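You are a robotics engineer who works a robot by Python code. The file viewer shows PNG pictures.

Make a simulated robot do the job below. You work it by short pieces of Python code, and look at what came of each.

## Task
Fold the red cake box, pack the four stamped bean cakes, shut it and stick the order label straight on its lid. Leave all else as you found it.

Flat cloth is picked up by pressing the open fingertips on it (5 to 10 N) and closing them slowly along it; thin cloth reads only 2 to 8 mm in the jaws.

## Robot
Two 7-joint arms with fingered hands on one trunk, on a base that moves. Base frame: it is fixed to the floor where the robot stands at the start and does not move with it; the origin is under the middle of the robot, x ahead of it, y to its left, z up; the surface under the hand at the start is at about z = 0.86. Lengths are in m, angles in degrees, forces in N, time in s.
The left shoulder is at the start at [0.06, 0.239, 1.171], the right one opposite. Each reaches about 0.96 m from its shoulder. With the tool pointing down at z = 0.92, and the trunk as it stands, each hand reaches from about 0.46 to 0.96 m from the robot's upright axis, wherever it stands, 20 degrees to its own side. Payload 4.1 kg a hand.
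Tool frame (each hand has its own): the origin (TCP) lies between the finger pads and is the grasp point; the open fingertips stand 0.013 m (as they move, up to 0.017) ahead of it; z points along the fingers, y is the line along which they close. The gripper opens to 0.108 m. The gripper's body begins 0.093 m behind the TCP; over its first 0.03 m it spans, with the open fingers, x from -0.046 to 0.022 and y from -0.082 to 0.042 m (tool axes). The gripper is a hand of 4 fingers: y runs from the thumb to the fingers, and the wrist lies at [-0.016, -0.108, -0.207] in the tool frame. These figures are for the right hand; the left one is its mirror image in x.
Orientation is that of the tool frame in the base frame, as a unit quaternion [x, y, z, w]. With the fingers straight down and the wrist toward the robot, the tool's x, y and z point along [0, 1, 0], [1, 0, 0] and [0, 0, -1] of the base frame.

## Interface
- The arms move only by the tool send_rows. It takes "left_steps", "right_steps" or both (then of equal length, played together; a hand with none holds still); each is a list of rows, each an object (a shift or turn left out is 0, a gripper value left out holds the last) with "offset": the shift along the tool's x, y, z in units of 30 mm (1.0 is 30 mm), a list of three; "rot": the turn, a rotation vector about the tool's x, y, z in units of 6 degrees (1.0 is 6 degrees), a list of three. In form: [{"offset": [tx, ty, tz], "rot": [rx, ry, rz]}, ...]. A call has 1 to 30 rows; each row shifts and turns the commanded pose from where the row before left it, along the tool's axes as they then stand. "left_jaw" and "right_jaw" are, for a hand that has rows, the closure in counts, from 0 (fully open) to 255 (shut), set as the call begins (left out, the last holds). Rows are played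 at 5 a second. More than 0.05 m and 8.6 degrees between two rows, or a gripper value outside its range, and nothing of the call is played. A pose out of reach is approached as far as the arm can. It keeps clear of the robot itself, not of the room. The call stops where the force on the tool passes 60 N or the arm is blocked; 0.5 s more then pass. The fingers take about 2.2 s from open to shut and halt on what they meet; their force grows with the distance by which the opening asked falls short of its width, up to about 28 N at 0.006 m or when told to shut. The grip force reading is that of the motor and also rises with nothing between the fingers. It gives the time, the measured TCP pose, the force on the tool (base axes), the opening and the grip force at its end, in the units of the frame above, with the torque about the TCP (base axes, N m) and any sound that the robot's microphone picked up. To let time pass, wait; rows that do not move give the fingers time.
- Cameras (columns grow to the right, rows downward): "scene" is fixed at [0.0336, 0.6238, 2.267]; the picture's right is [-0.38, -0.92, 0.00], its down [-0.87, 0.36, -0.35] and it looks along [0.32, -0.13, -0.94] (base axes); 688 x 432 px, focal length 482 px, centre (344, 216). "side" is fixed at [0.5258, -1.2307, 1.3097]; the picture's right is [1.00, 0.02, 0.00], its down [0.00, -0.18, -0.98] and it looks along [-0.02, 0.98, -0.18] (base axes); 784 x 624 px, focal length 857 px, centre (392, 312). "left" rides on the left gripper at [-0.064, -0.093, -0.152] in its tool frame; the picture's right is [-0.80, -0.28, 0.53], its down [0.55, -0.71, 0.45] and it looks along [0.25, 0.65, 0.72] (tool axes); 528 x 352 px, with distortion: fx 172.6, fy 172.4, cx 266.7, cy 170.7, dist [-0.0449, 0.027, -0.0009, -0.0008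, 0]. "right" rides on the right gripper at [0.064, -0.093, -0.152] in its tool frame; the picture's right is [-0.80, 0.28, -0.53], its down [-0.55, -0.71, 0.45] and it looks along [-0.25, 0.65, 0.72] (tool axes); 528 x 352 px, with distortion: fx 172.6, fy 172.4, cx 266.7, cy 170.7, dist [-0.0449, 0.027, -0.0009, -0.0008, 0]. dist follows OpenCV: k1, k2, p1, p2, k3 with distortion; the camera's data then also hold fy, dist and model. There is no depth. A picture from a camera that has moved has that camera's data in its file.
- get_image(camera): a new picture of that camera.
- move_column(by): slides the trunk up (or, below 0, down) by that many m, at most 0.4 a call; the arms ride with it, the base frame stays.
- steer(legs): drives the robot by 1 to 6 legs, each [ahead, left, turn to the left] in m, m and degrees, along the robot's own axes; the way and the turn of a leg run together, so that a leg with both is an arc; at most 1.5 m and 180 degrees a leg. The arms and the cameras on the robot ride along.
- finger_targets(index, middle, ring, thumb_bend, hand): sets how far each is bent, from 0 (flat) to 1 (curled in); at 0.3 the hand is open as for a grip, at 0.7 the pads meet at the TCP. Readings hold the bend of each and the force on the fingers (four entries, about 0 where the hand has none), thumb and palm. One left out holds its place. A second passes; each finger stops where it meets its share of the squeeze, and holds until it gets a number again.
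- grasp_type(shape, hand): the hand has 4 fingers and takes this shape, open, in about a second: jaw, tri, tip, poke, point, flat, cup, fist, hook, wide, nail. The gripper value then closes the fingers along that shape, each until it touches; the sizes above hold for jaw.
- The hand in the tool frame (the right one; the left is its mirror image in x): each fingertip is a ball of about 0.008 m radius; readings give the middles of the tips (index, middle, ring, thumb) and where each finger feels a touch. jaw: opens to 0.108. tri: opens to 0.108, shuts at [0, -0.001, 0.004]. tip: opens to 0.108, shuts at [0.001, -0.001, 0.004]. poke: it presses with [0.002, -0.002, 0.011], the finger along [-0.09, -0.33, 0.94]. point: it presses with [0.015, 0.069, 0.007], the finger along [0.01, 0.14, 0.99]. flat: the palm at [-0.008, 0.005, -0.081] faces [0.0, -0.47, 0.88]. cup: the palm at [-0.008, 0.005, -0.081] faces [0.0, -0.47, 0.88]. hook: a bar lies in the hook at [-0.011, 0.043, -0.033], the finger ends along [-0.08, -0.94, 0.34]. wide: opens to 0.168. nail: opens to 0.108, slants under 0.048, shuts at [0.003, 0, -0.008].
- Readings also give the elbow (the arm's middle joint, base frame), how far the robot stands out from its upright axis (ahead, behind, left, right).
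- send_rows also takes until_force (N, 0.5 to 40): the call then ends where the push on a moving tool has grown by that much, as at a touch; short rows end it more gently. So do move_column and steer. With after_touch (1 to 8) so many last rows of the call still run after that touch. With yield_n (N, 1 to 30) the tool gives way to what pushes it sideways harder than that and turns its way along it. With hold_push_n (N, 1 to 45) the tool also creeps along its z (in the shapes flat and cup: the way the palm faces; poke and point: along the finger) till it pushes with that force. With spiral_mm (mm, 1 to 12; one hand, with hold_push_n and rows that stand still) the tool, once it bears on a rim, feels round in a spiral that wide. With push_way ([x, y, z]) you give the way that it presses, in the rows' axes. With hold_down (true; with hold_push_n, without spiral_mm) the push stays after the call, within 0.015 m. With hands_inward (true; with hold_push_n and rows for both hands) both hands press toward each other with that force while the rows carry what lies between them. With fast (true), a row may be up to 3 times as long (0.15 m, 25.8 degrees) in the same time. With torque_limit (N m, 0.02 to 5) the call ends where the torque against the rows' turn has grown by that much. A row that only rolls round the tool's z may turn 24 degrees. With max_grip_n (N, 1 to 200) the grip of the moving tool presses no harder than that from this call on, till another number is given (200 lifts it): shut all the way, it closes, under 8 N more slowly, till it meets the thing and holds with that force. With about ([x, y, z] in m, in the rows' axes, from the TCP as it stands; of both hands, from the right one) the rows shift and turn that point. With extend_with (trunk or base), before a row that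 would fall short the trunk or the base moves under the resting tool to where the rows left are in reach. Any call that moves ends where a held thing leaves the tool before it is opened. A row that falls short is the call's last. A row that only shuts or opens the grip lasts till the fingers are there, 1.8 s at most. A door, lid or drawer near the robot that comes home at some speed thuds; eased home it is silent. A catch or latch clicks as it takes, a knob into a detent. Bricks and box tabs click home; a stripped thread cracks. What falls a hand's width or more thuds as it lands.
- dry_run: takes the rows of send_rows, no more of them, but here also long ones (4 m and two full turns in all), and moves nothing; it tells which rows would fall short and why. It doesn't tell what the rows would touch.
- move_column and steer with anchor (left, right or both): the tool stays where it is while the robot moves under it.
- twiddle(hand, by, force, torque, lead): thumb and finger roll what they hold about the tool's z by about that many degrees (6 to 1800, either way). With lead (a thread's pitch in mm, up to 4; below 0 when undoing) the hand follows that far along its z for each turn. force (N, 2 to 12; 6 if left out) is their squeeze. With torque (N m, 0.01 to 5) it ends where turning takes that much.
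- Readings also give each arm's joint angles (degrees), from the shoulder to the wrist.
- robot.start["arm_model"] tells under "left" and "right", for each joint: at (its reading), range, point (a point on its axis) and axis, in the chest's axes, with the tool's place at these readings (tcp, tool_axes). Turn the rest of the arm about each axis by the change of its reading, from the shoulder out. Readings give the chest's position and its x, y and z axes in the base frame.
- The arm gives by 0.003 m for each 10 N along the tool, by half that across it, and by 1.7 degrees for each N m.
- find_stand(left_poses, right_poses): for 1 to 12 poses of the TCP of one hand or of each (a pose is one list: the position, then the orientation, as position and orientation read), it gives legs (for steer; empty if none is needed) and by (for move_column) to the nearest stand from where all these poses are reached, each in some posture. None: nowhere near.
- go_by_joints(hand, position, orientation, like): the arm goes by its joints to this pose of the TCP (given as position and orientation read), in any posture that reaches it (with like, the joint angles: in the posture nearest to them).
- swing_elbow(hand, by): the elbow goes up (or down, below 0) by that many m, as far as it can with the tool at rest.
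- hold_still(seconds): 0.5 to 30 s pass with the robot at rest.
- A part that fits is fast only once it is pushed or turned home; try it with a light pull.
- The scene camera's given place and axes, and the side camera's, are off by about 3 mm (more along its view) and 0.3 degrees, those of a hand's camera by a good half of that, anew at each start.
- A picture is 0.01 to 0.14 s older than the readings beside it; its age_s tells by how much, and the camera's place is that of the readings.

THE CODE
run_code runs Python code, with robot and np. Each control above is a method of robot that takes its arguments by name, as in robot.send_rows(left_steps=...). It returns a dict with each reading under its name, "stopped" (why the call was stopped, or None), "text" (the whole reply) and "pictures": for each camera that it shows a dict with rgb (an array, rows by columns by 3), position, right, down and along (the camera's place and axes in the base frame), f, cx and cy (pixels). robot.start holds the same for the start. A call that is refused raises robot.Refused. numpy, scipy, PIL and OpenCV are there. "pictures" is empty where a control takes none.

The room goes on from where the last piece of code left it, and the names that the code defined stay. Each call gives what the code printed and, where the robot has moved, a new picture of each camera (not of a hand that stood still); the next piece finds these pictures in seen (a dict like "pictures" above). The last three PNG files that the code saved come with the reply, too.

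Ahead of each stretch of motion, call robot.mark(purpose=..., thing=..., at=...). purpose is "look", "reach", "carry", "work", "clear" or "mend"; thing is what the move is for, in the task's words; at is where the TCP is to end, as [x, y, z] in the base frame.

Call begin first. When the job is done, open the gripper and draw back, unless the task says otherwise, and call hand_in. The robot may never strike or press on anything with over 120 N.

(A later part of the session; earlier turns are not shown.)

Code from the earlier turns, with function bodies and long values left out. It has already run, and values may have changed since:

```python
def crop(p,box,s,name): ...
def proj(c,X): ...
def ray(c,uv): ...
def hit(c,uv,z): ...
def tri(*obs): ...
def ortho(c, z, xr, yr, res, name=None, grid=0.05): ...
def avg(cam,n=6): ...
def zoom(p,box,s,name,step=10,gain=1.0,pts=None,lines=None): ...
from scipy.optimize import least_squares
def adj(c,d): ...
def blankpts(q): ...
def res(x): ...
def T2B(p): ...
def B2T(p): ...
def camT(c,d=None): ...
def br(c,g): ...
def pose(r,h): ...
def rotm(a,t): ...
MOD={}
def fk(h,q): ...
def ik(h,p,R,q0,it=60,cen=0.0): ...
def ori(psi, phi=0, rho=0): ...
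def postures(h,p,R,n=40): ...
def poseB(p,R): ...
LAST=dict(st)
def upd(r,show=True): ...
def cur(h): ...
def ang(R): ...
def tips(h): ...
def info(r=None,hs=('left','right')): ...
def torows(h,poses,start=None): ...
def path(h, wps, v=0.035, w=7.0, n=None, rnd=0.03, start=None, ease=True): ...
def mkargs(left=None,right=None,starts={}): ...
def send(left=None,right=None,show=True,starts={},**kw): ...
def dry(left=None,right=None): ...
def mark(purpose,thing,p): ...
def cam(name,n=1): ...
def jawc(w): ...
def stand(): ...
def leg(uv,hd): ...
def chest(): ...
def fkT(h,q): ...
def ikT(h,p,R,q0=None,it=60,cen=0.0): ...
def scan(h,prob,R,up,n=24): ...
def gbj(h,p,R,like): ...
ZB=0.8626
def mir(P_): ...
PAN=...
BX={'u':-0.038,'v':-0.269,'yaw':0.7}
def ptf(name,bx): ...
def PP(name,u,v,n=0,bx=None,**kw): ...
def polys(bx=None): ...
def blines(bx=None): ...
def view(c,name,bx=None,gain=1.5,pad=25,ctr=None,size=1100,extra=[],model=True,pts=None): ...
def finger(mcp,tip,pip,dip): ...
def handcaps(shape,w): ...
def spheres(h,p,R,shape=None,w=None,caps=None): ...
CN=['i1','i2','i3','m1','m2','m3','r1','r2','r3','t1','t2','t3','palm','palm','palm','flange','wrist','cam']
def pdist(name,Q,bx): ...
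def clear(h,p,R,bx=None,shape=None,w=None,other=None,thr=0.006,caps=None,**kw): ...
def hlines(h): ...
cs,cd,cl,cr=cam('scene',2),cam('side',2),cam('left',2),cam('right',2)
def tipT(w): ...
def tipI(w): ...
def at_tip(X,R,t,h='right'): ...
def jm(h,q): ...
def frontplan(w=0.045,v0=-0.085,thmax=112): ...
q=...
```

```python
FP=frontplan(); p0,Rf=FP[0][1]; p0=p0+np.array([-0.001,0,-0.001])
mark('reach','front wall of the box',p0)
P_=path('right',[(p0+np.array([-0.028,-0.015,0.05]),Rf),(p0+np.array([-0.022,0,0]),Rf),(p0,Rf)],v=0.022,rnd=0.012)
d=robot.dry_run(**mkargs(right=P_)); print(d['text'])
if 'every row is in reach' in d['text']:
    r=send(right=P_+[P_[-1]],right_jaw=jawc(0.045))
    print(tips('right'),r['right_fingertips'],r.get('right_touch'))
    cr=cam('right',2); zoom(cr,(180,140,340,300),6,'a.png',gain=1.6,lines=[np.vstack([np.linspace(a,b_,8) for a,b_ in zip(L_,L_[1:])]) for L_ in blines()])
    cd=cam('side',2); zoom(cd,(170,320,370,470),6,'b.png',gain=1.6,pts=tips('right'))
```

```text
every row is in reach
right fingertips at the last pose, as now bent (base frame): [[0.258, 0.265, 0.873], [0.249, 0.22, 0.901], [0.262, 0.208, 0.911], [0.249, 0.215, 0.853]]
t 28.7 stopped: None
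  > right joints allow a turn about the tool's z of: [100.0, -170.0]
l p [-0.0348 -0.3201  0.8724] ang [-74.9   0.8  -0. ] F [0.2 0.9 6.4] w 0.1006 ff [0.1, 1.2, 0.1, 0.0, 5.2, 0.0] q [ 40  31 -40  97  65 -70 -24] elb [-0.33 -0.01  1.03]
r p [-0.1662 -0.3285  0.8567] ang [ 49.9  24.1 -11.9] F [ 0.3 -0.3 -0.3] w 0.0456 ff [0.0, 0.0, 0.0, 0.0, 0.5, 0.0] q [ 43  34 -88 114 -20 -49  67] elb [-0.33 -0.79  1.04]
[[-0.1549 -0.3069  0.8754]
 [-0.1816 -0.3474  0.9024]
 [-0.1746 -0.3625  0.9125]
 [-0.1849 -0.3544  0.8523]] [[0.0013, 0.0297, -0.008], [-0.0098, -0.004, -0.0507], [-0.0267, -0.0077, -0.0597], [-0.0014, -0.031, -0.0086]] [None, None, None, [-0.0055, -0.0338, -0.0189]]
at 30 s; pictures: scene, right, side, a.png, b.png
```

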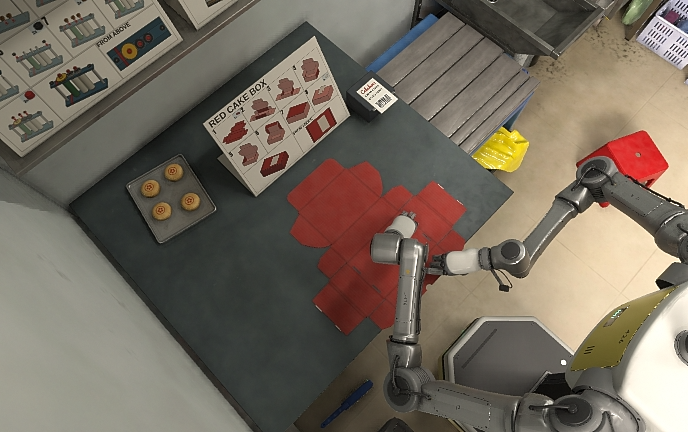

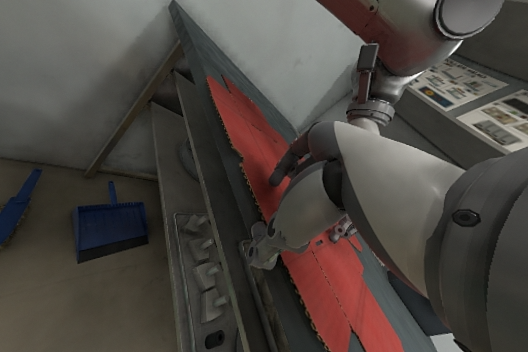

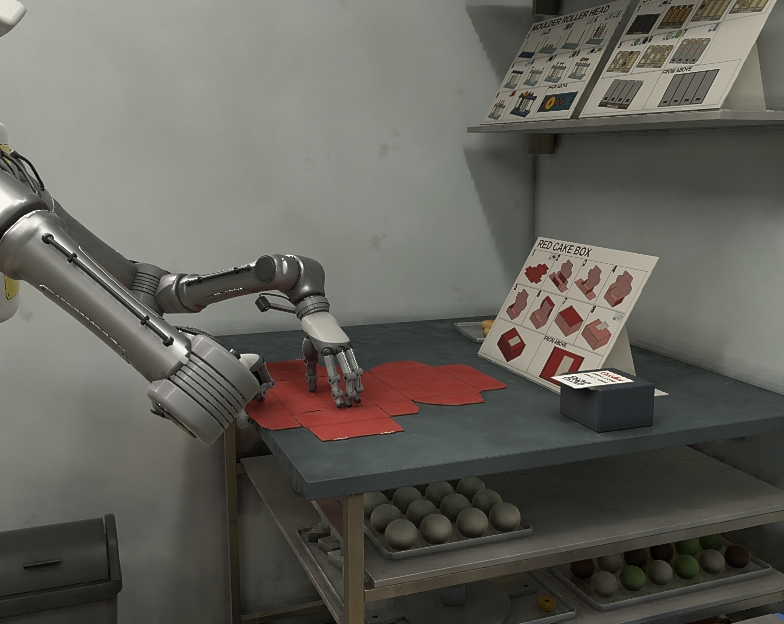

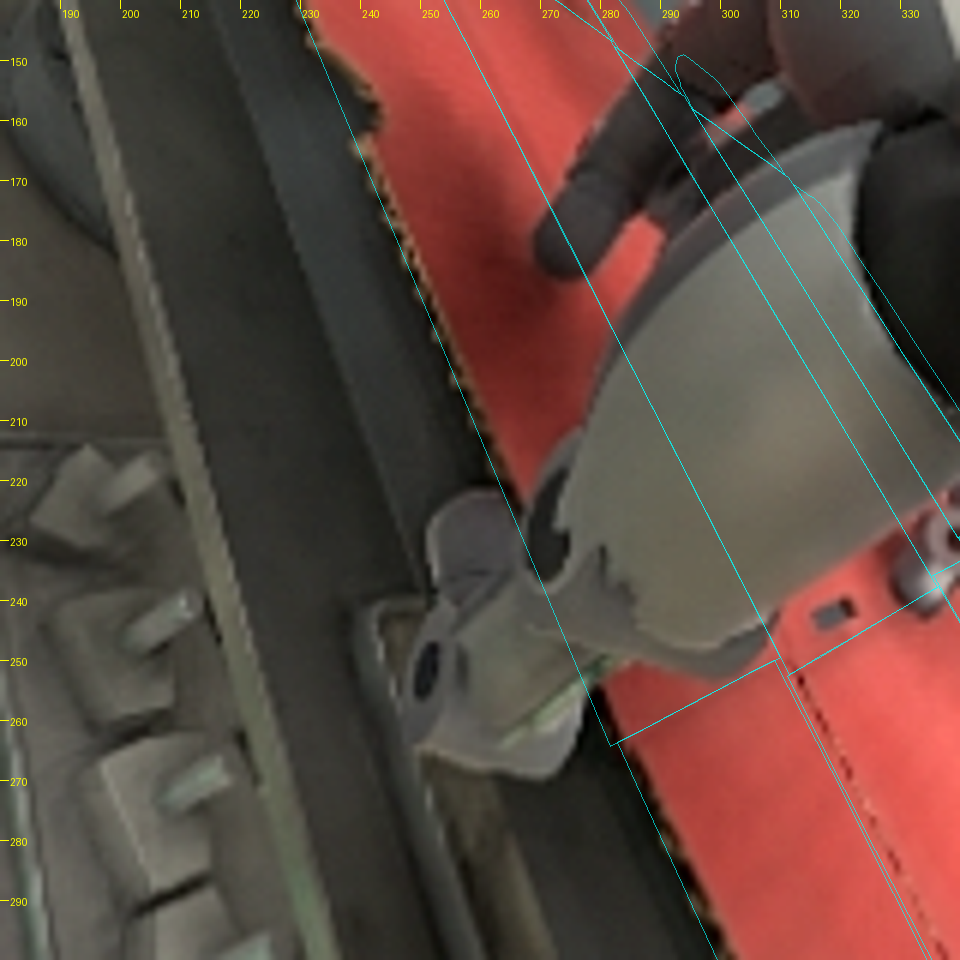

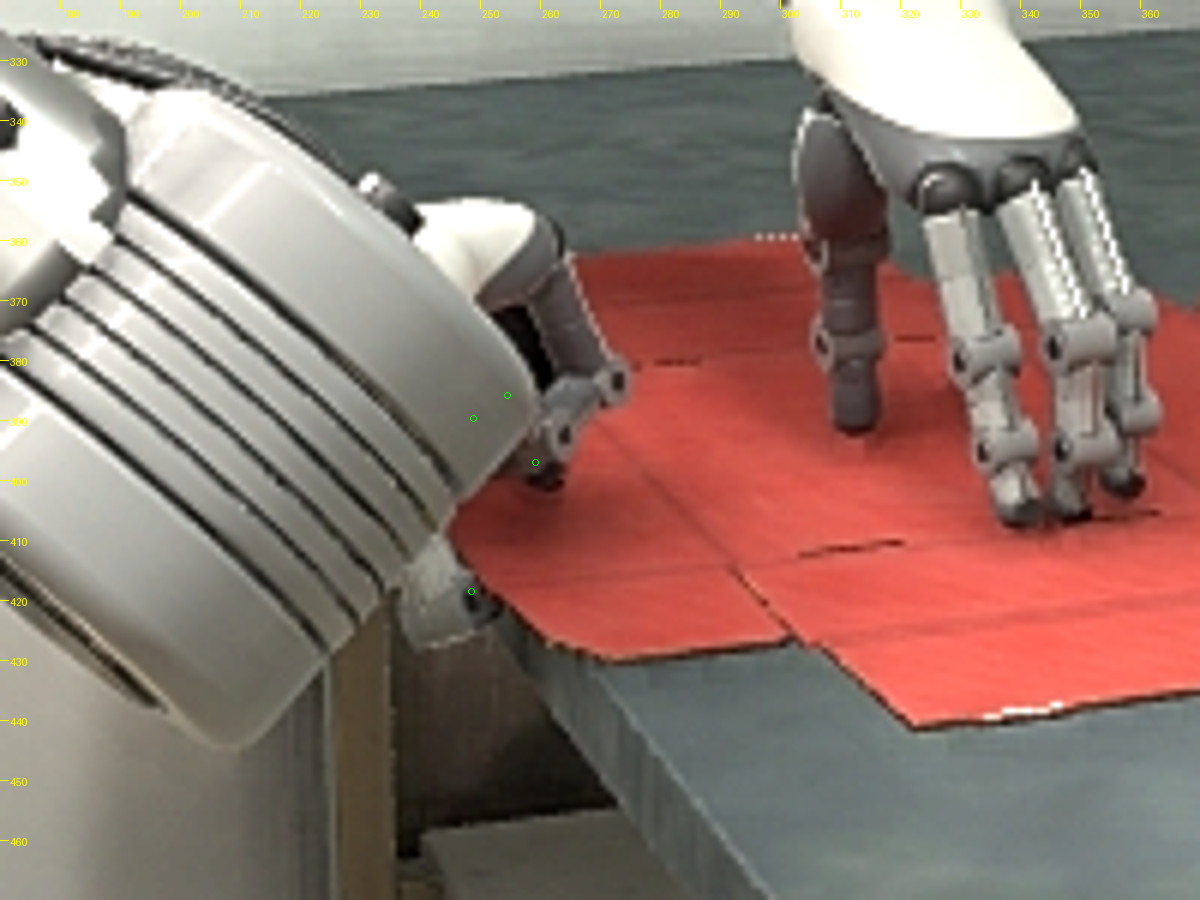

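```python
P_=[a for th,a in FP[1:]]
mark('work','front wall of the box',P_[-1][0])
d=robot.dry_run(**mkargs(right=P_)); print(d['text'])
def touch(h):
    p,R=cur(h); return [None if t is None else (p+R@np.array(t)).round(4) for t in LAST.get(h+'_touch',[])]
_upd=upd
def upd(r,show=True):
    for h in ('left','right'):
        if h+'_position' in r: LAST.pop(h+'_touch',None)
    return _upd(r,show)
if 'every row is in reach' in d['text']:
    r=send(right=P_+[P_[-1]])
    print(tips('right'),touch('right'))
    BX['front']=112
    cl=cam('left',2); view(cl,'a.png',size=1300)
    cd=cam('side',2); view(cd,'b.png',pad=40)
```

```text
every row is in reach
right fingertips at the last pose, as now bent (base frame): [[0.3, 0.29, 0.949], [0.311, 0.239, 0.968], [0.325, 0.233, 0.981], [0.329, 0.244, 0.921]]
t 34.6 stopped: None
  > right joints allow a turn about the tool's z of: [110.0, -190.0]
l p [-0.0265 -0.316   0.881 ] ang [-71.8   1.5   1.3] F [22.  11.5  6. ] w 0.0992 ff [0.6, 29.0, 0.0, 0.0, 2.6, 0.0] q [ 40  31 -39  98  63 -69 -22] elb [-0.33 -0.01  1.03]
r p [-0.1039 -0.329   0.9286] ang [ 73.3  35.5 -27.4] F [-20.5 -11.9   0.1] w 0.0478 ff [34.4, 0.0, 0.0, 0.0, 54.1, 0.0] q [ 45  41 -77 104 -29  -9  56] elb [-0.32 -0.83  1.07]
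[[-0.1068 -0.3011  0.9507]
 [-0.1251 -0.3612  0.9719]
 [-0.114  -0.3702  0.9837]
 [-0.11   -0.3564  0.9234]] [array([-0.1049, -0.2958,  0.9444]), None, None, array([-0.1012, -0.3558,  0.9216])]
a.png box (30, 46, 528, 352) scale 2.5
b.png box (207, 304, 547, 480) scale 3.0
at 36 s; pictures: scene, right, left, side, a.png, b.png
```

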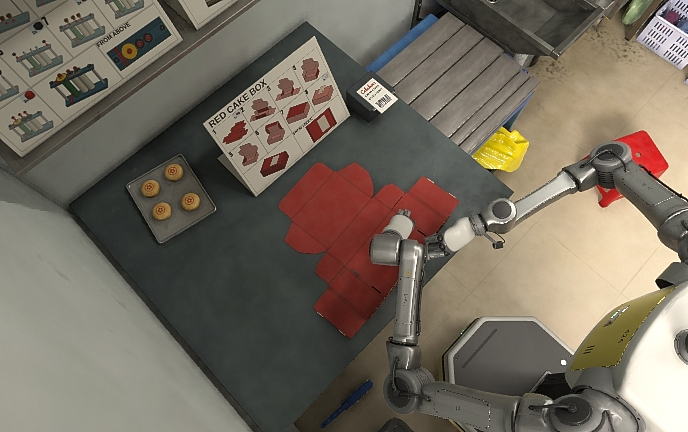

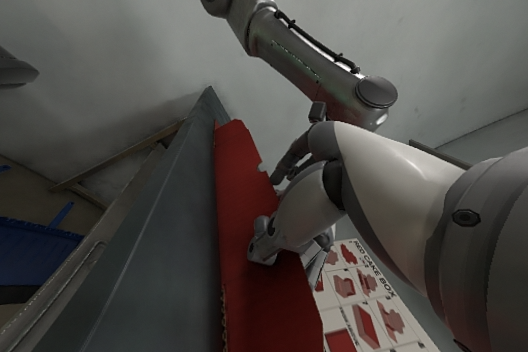

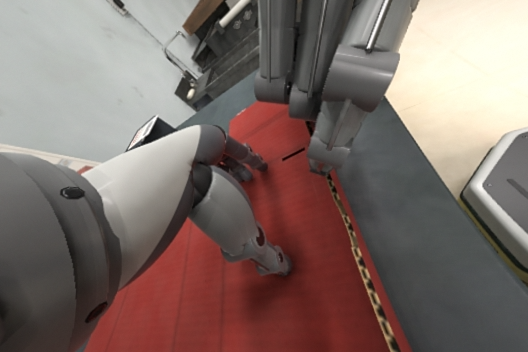

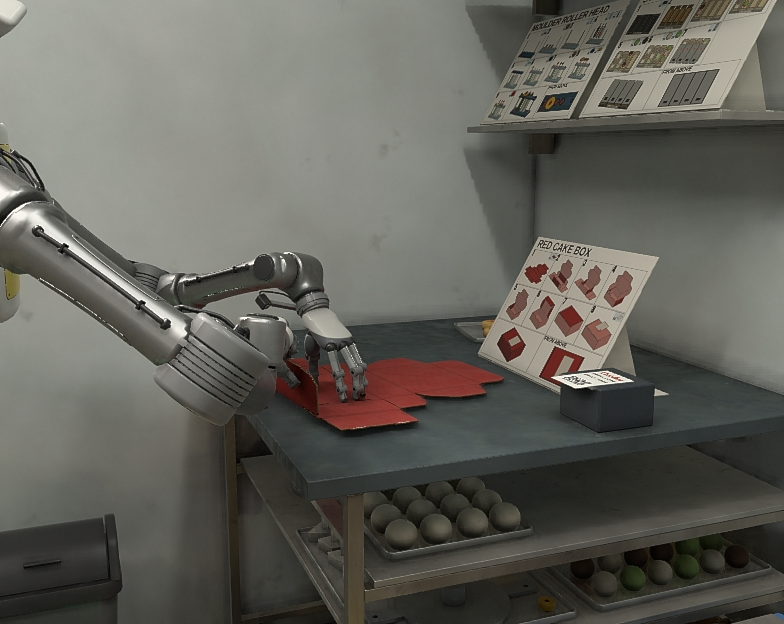

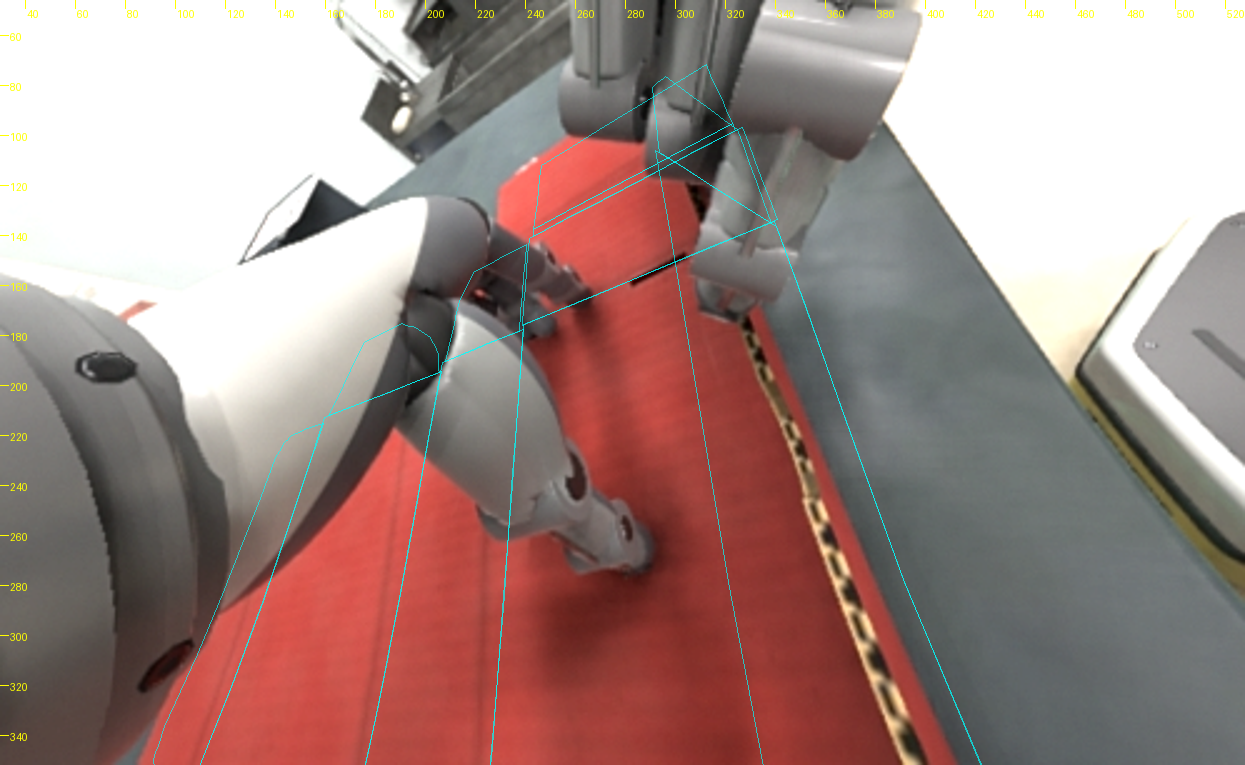

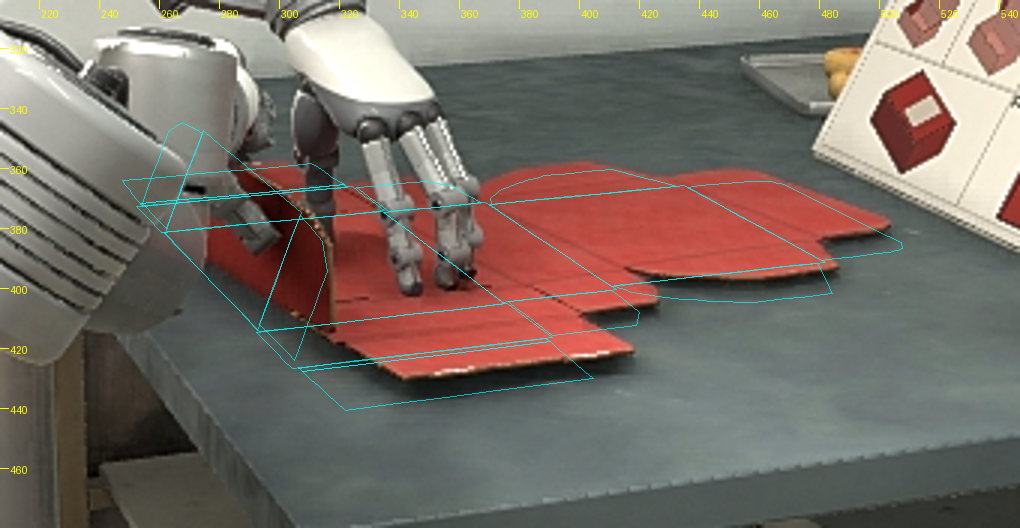

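```python
cs,cr=cam('scene',3),cam('right',2)
view(cs,'a.png',model=False,pad=30)
zoom(cd,(250,335,440,445),7,'b.png',gain=1.8,pts=list(tips('right'))+[t for t in touch('right') if t is not None])
zoom(cr,(190,100,380,352),4.5,'c.png',gain=2.2,step=20)
print(touch('left'),LAST['left_fingertips'],LAST['right_fingertips'],LAST['right_wrist_torque'])
```

```text
a.png box (256, 127, 497, 365) scale 4.5
[array([-0.0168, -0.3768,  0.8722]), array([ 0.0058, -0.372 ,  0.8712]), None, array([-0.0416, -0.2536,  0.8693])] [[-0.0088, 0.0608, 0.0034], [0.0161, 0.0613, 0.0038], [0.0293, 0.062, 0.0002], [0.0073, -0.0578, 0.0014]] [[-0.0006, 0.0354, -0.005], [-0.0101, -0.0047, -0.0569], [-0.0273, -0.0066, -0.0636], [0.0006, -0.026, -0.0117]] [0.08, 1.09, -2.55]
at 39 s; pictures: a.png, b.png, c.png
```

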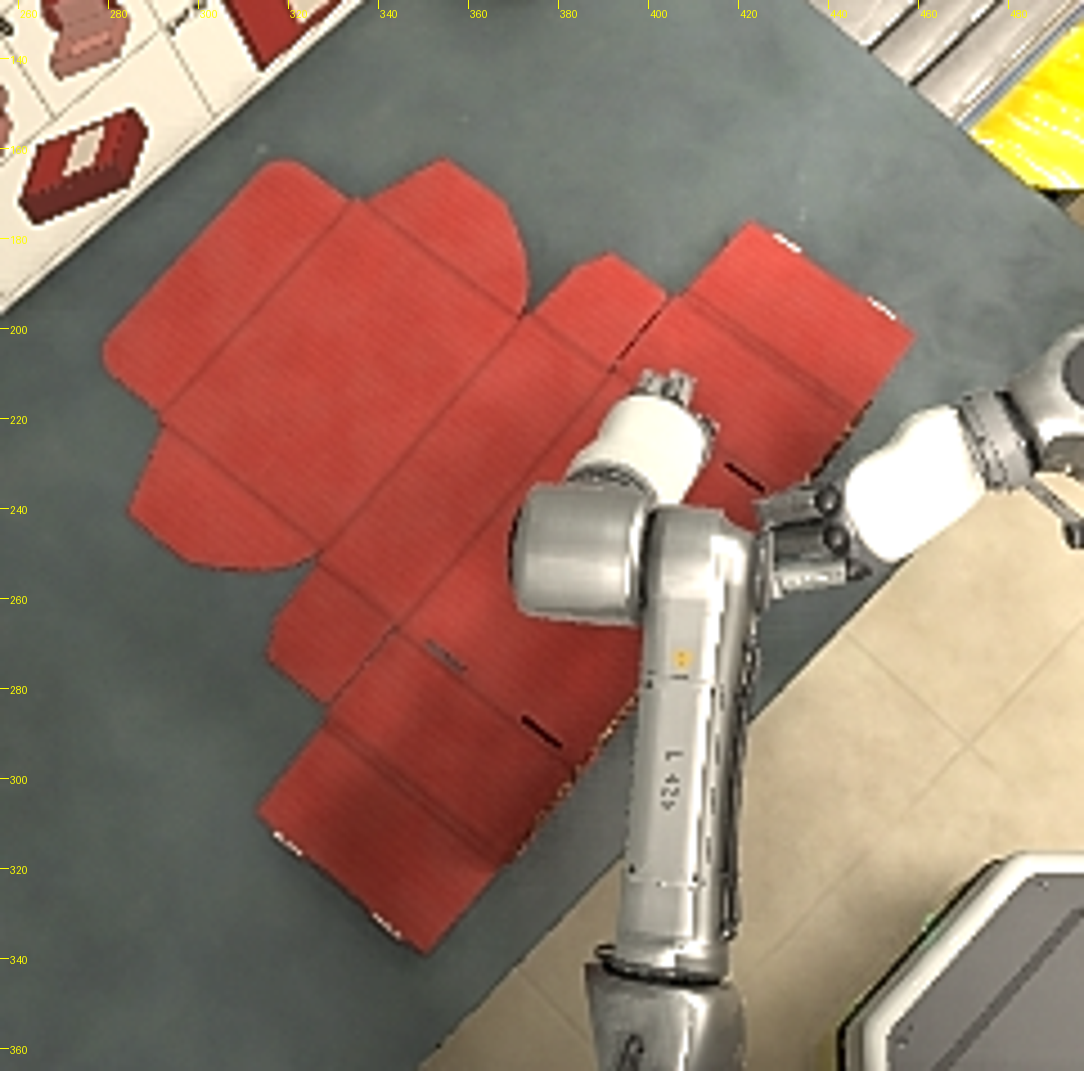

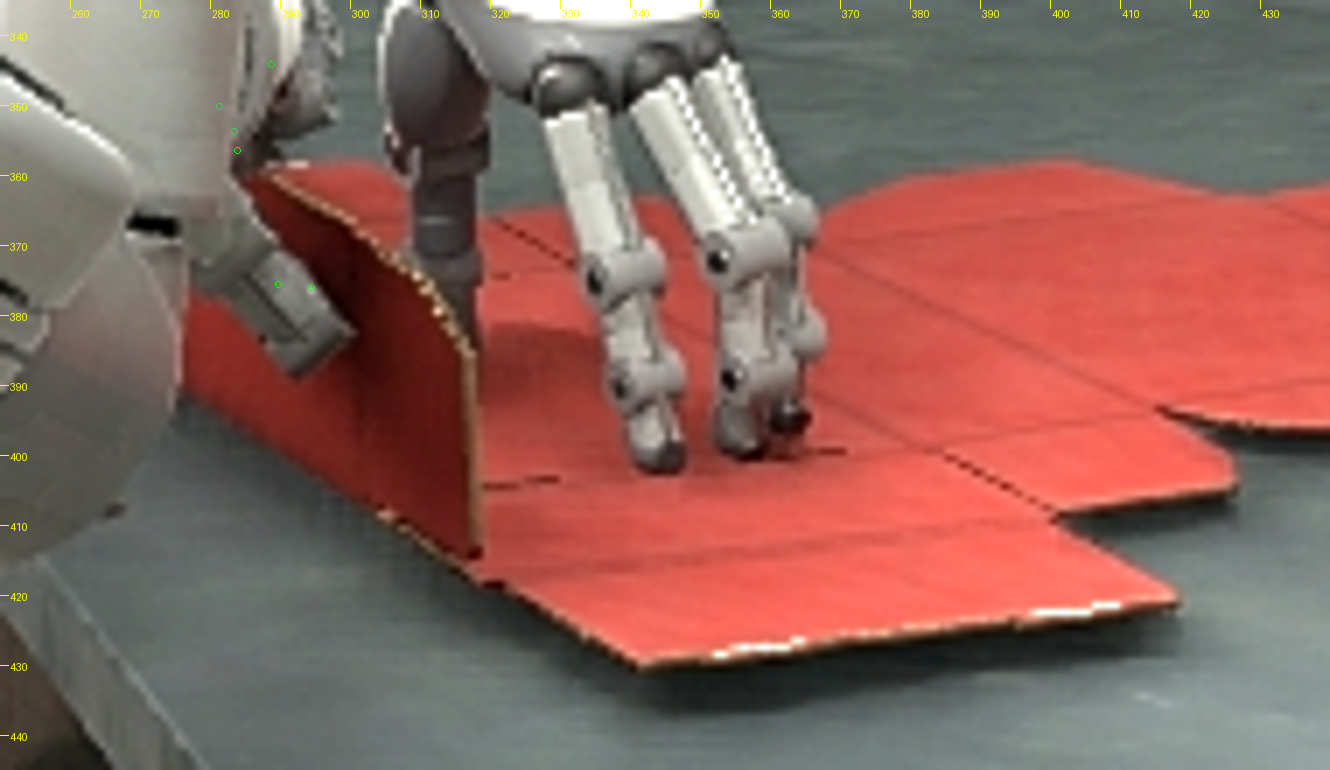

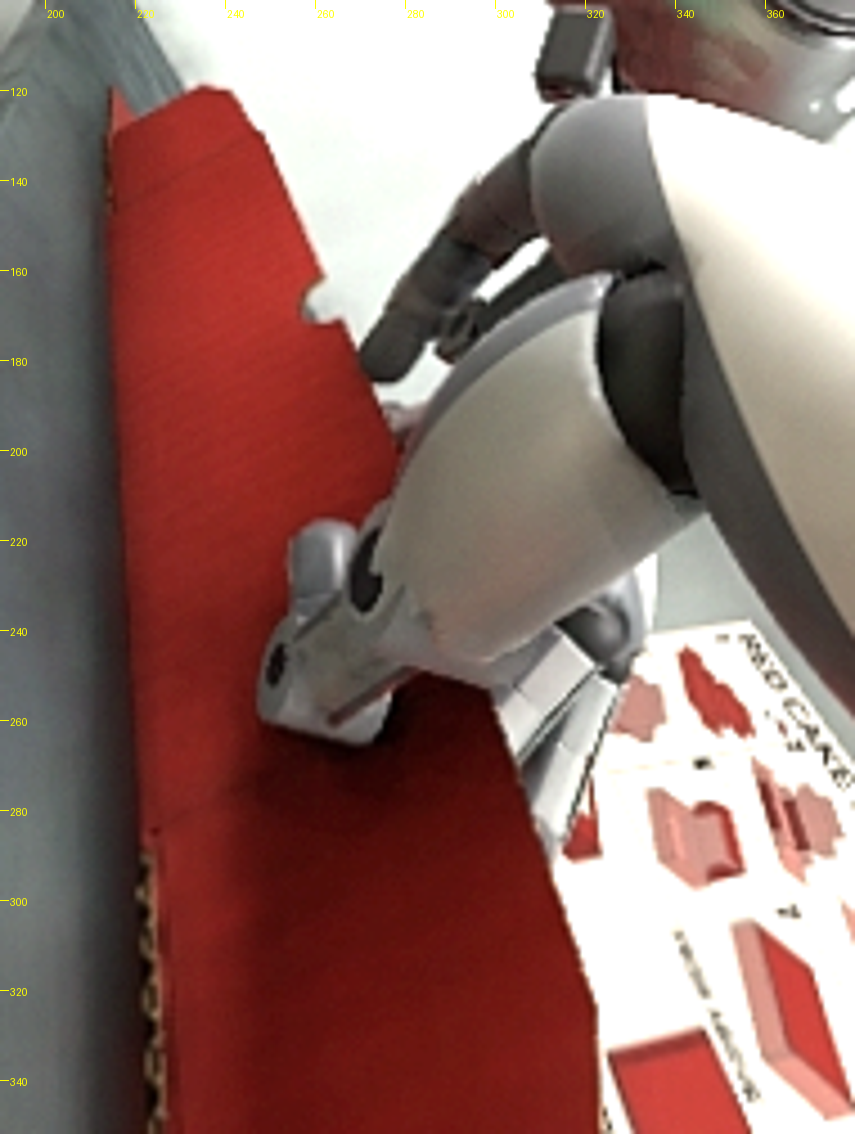

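```python
Xe=PP('front',-0.0765-0.061,-0.085,-0.0095,front=86)+np.array([0,-0.003,0])
Re=ori(74,47,-28); pe,_=at_tip(Xe,Re,tipT(0.045))
mark('mend','front wall of the box',pe)
s0=FP[-1][1]
P_=path('right',[(pe,Re)],n=7,start=s0)
q,e,pts=ikT('right',pe,Re); print(q,pts[5],pts[4])
r=send(right=P_+[P_[-1]],starts={'right':s0})
print(tips('right'),touch('right'),touch('left'))
cd=cam('side',2); zoom(cd,(220,320,440,455),6,'b.png',gain=1.8,pts=list(tips('right')))
```

```text
[ 30.1252  36.1077 -61.4387 100.346  -35.8048   8.9804  50.093 ] [-0.2043 -0.5421  0.9983] [-0.3223 -0.7407  0.9624]
t 40.7 stopped: stopped in row 6 (right hand): the held thing left the tool; the commanded pose is now the measured one
  > right joints allow a turn about the tool's z of: [90.0, -210.0]
  > stopped in row 6 (right hand): the held thing left the tool; the commanded pose is now the measured one
l p [-0.0335 -0.321   0.8744] ang [-74.8   1.3   0. ] F [-1.  -0.6  2.9] w 0.1039 ff [0.9, 0.0, 0.0, 0.0, 0.1, 0.0] q [ 40  31 -39  97  66 -70 -24] elb [-0.33 -0.01  1.03]
r p [-0.1149 -0.3268  0.933 ] ang [ 74.6  41.6 -28.1] F [-0.7 -0.1 -0.8] w 0.0467 ff [0.1, 0.0, 0.1, 0.1, 1.2, 0.0] q [ 37  39 -69 102 -31   1  51] elb [-0.36 -0.83  1.03]
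[[-0.1215 -0.307   0.9559]
 [-0.1327 -0.3601  0.969 ]
 [-0.1218 -0.3724  0.981 ]
 [-0.1143 -0.3588  0.921 ]] [None, None, None, array([-0.1062, -0.3537,  0.9204])] [array([-0.028 , -0.3717,  0.8626]), None, None, None]
at 41 s; pictures: scene, right, left, side, b.png
```

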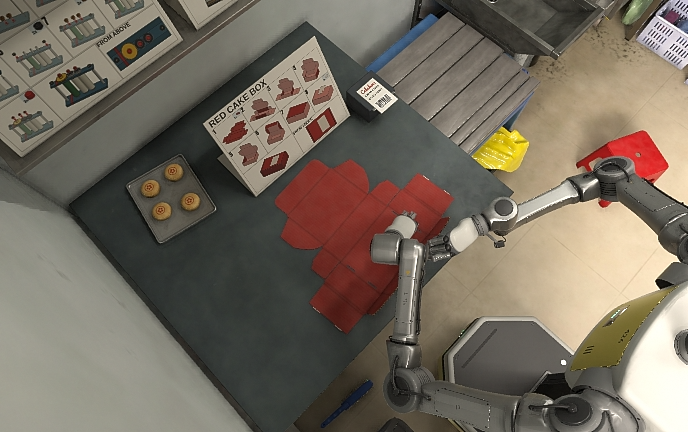

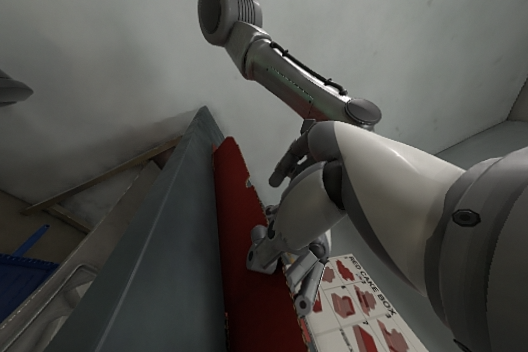

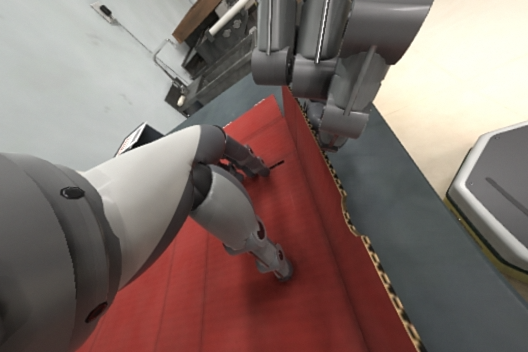

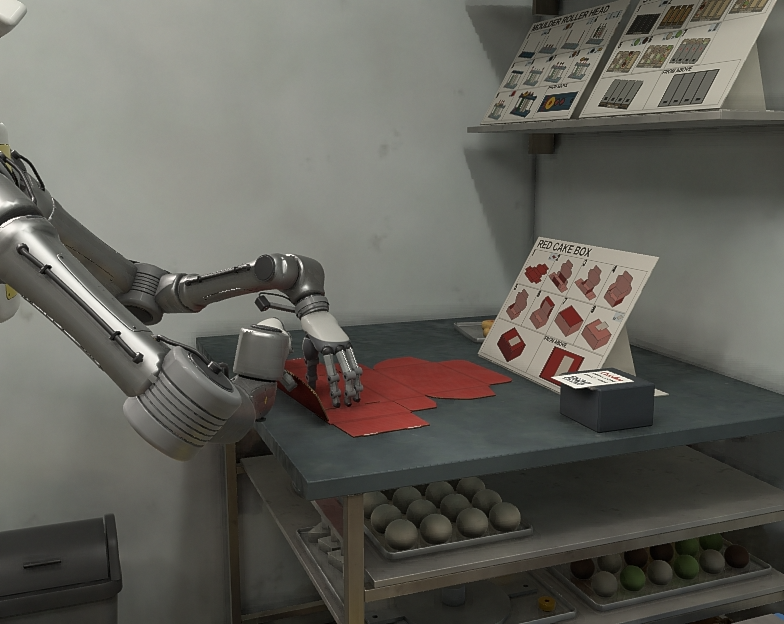

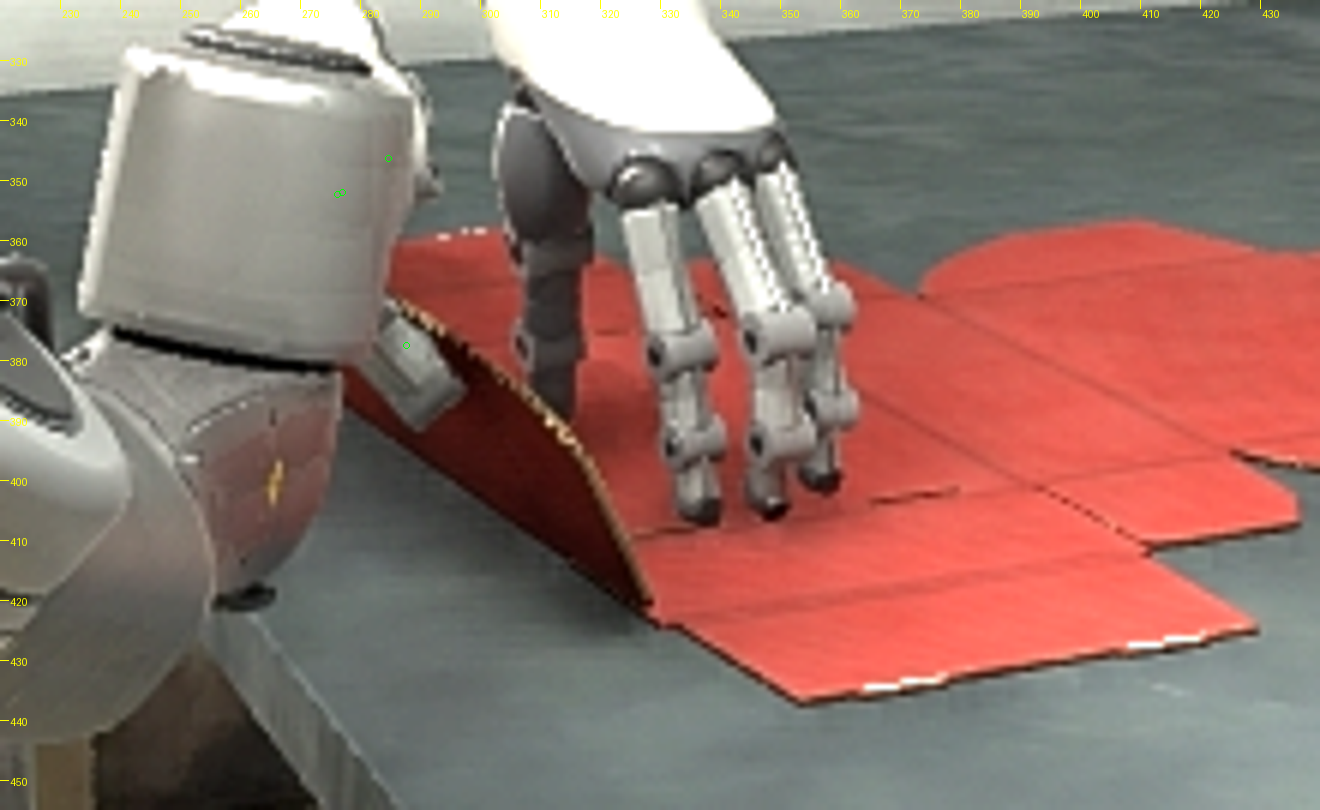

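```python
from scipy.ndimage import map_coordinates
def redness(c):
    a=c['rgb'].astype(float); return (a[...,0]-a[...,1])/(a[...,0]+a[...,1]+25)
def edgepts(names,step=0.008):
    out=[]
    for k in names:
        V=np.array(PAN[k][3]); ctr=V.mean(0)
        for a,b in zip(V,np.roll(V,-1,0)):
            L_=np.linalg.norm(b-a); n=int(L_/step)
            for t in (np.arange(n)+.5)/max(n,1): out.append((k,a+(b-a)*t,(b-a)/L_,ctr))
    return out
def autofit(cams,free,bx=None,names=None,rng_=(8,5,3,2),picks=[],pw=3.0):
    bx=dict(BX if bx is None else bx); E=edgepts(names or list(PAN)); reds=[redness(c) for c in cams]
    ks=[e[0] for e in E]; A_=np.array([[*e[1],0] for e in E]); T_=np.array([[*e[2],0] for e in E]); C_=np.array([[*e[3],0] for e in E])
    kk=sorted(set(ks)); ki=np.array([kk.index(k) for k in ks])
    def tf(b,Q):
        Rs,ts=zip(*[ptf(k,b) for k in kk]); return np.einsum('nij,nj->ni',np.array(Rs)[ki],Q)+np.array(ts)[ki]
    sc=np.array([0.001 if f in('u','v','z') else 1 for f in free])
    for rr in rng_:
        M=[]
        for c,rd in zip(cams,reds):
            q=proj(c,tf(bx,A_)); q2=proj(c,tf(bx,A_+T_*0.002)); qc=proj(c,tf(bx,C_))
            t=q2-q; t/=np.linalg.norm(t,axis=1)[:,None]+1e-9; n=np.c_[t[:,1],-t[:,0]]; n*=np.sign(((q-qc)*n).sum(1))[:,None]
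            s=np.arange(-rr-1.5,rr+1.51,0.25); X=q[:,None]+n[:,None]*s[None,:,None]
            val=map_coordinates(rd,[X[...,1]-.5,X[...,0]-.5],order=1,cval=np.nan)
            for i in range(len(q)):
                v=val[i]
                if np.isnan(v).any(): continue
                hi,lo=v[:4].mean(),v[-4:].mean()
                if hi<0.25 or lo>0.06: continue
                m=(hi+lo)/2; j=np.nonzero((v[:-1]>=m)&(v[1:]<m))[0]
                if len(j)!=1: continue
                j=j[0]; so=s[j]+0.25*(v[j]-m)/(v[j]-v[j+1]); M.append((id(c),i,q[i]+n[i]*so,n[i]))
        def rs(x):
            b=dict(bx); b.update(zip(free,x*sc)); X=tf(b,A_); r=[]
            for c in cams:
                mm=[m for m in M if m[0]==id(c)]
                if mm: r+=list(((proj(c,X[[m[1] for m in mm]])-np.array([m[2] for m in mm]))*np.array([m[3] for m in mm])).sum(1))
            for c,k,uv,px in picks: r+=list(pw*(proj(c,PP(k,*uv,bx=b))-np.array(px)))
            return np.array(r)
        f=least_squares(rs,np.array([bx.get(k,ZB-0.001 if k=='z' else 0) for k in free])/sc,loss='cauchy' ,f_scale=max(0.6,rr/4),diff_step=1e-4,x_scale=1.0)
        bx.update(zip(free,[float(a) for a in f.x*sc]))
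    print({k:round(bx[k],4 if k in('u','v','z') else 1) for k in free},'n',len(M),'med',np.median(np.abs(f.fun)).round(2))
    return bx
def pickfit(picks,free,bx=None):
    bx=dict(BX if bx is None else bx); sc=np.array([0.001 if f in('u','v','z') else 1 for f in free])
    def rs(x):
        b=dict(bx); b.update(zip(free,x*sc)); return np.concatenate([proj(c,PP(k,*uv,bx=b))-np.array(px) for c,k,uv,px in picks])
    f=least_squares(rs,np.array([bx.get(k,0) for k in free])/sc+1e-3); bx.update(zip(free,[float(a) for a in f.x*sc]))
    print({k:round(bx[k],4 if k in('u','v','z') else 1) for k in free},f.fun.round(1)); return bx
cs,cd,cl,cr=cam('scene',2),cam('side',2),cam('left',2),cam('right',2)
BX['front']=68
BX=pickfit([(cd,'iR',(-0.071,-0.27),(353.3,436.5)),(cd,'iR',(0.071,-0.27),(429.5,424.3)),(cs,'iL',(-0.071,0.27),(345,333.5)),(cs,'iL',(0.071,0.27),(309.5,305))],['u','v','yaw'])
BX=autofit([cs,cd,cl,cr],['u','v','yaw','front'])
view(cs,'a.png'); view(cd,'b.png'); view(cl,'c.png',size=1300)
```

```text
{'u': -0.0113, 'v': -0.2613, 'yaw': 6.2} [-0.1 -0.1  0.1 -0.4  1.3  1.3 -1.  -1.5]
{'u': -0.0117, 'v': -0.2628, 'yaw': 6.1, 'front': 67.9} n 595 med 0.26
a.png box (249, 133, 479, 359) scale 5.0
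b.png box (222, 321, 537, 461) scale 3.5
c.png box (0, 55, 528, 352) scale 2.5
at 41 s; pictures: a.png, b.png, c.png
```

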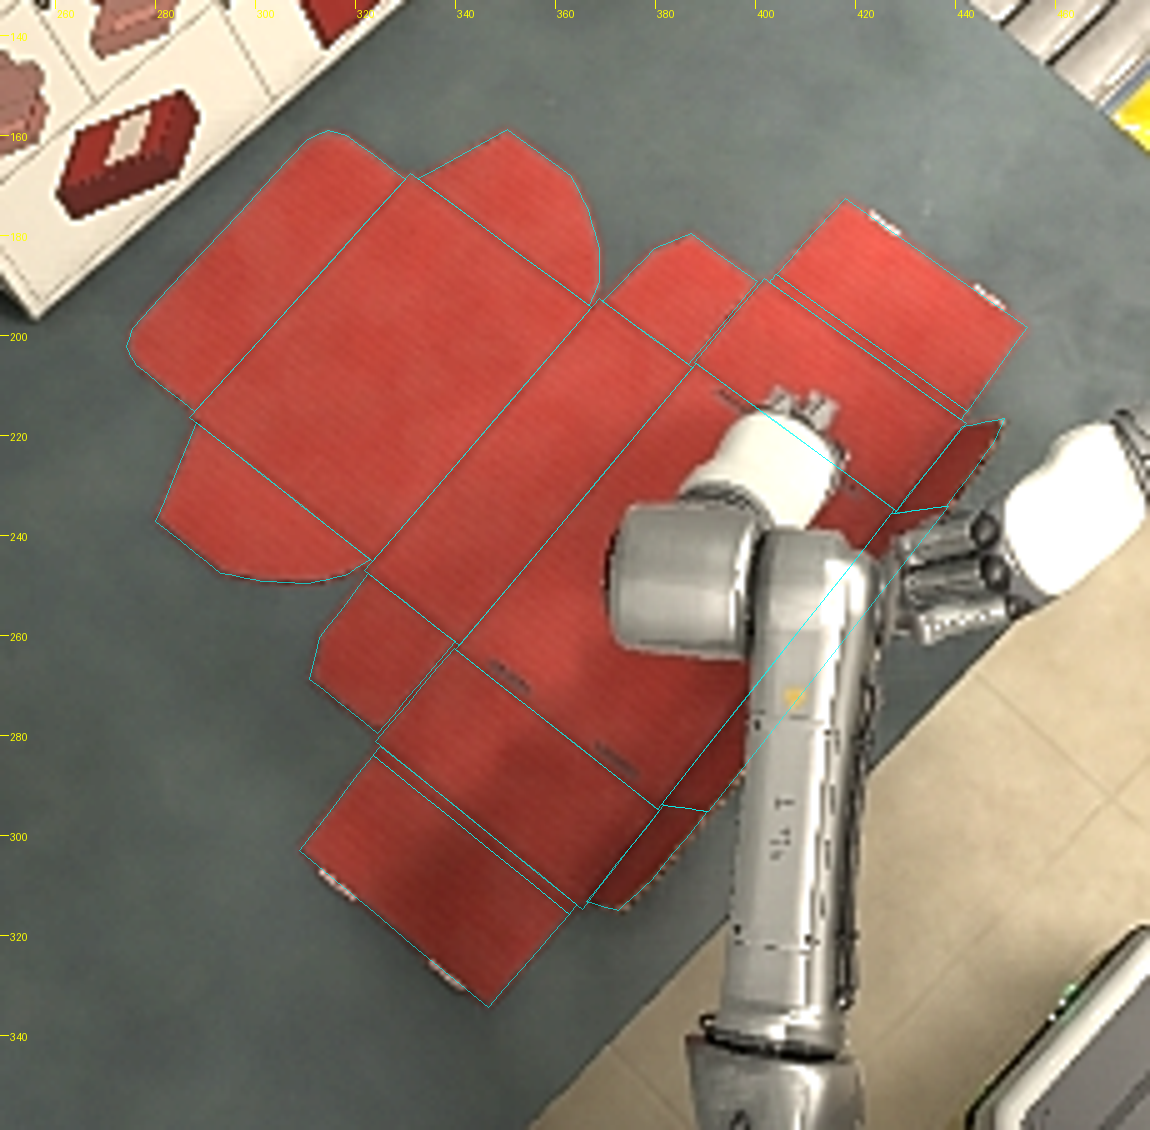

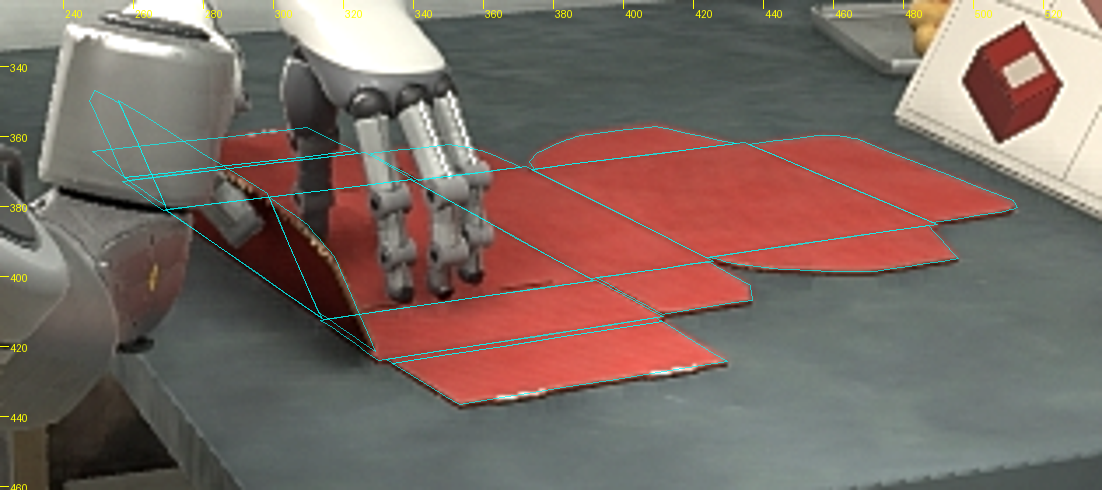

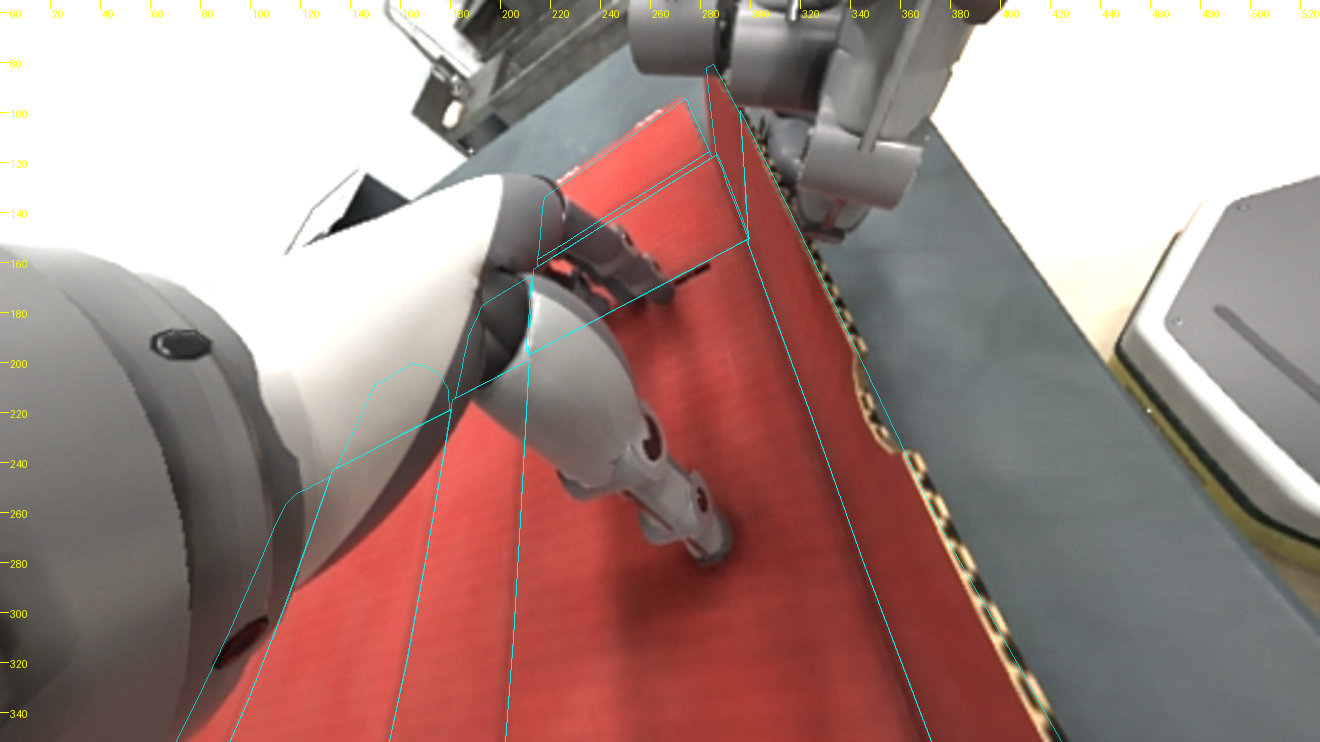

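```python
def armcaps(h,q):
    c,Rc=chest(); p,R,pts,axs=fk(h,q); pts=c+pts@Rc.T; axs=axs@Rc.T
    a5=axs[4]; k=pts[4]+a5*((pts[5]-pts[4])@a5); o=(k-pts[5])/np.linalg.norm(k-pts[5])
    return [(pts[3],k,0.045),(pts[5]+o*0.055,pts[5]+o*0.075,0.06),(pts[1],pts[3],0.06),(pts[3],pts[3]+1e-4,0.07)]
def armsph(h,q):
    Q=[];r=[]
    for a,b,rr in armcaps(h,q):
        for t in np.linspace(0,1,max(2,int(np.linalg.norm(a-b)/0.02))): Q.append(a+(b-a)*t); r.append(rr)
    return np.array(Q),np.array(r)
def armclear(h,q,bx=None,qo=None,**kw):
    b=dict(BX if bx is None else bx); b.update(kw); Q,r=armsph(h,q)
    dt=(np.hypot(np.maximum(-0.174-Q[:,0],0),np.maximum(Q[:,2]-0.86,0))-r).min()
    db=min(((pdist(k,Q,b)-r).min(),k) for k in PAN)
    o='left' if h=='right' else 'right'; qo=LAST[o+'_joint angles'] if qo is None else qo
    Q2,r2=armsph(o,qo); p2,R2_,_=fkT(o,qo); Q3,r3,_=spheres(o,p2,R2_); Q2=np.vstack([Q2,Q3]); r2=np.r_[r2,r3]
    do=(np.linalg.norm(Q[:,None]-Q2[None],axis=-1)-r[:,None]-r2[None]).min()
    return 'arm: table %.0f box %.0f(%s) other %.0f wall %.0f'%(1000*dt,1000*db[0],db[1],1000*do,1000*(0.35-Q[:,1]-r).min())
def circles(c,h):
    out=[]
    for a,b,r in armcaps(h,LAST[h+'_joint angles']):
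        out.append([a,b])
        for X in (a,b): out.append([X+r*(c['right']*np.cos(t)+c['down']*np.sin(t)) for t in np.linspace(0,2*np.pi,20)])
    return out
zoom(cd,(0,180,400,480),3,'a.png',step=20,lines=circles(cd,'right')+hlines('right'))
zoom(cs,(340,120,688,420),3.5,'b.png',step=20,lines=circles(cs,'right')+circles(cs,'left'))
print(armclear('right',LAST['right_joint angles']),armcaps('right',LAST['right_joint angles']))
```

```text
arm: table 34 box 92(eFR) other 177 wall 828 [(array([-0.3558, -0.828 ,  1.0321]), array([-0.2145, -0.5385,  0.9532]), 0.045), (array([-0.2121, -0.5375,  0.963 ]), array([-0.2168, -0.5394,  0.9436]), 0.06), (array([-0.5854, -0.635 ,  1.272 ]), array([-0.3558, -0.828 ,  1.0321]), 0.06), (array([-0.3558, -0.828 ,  1.0321]), array([-0.3557, -0.8279,  1.0322]), 0.07)]
at 41 s; pictures: a.png, b.png
```

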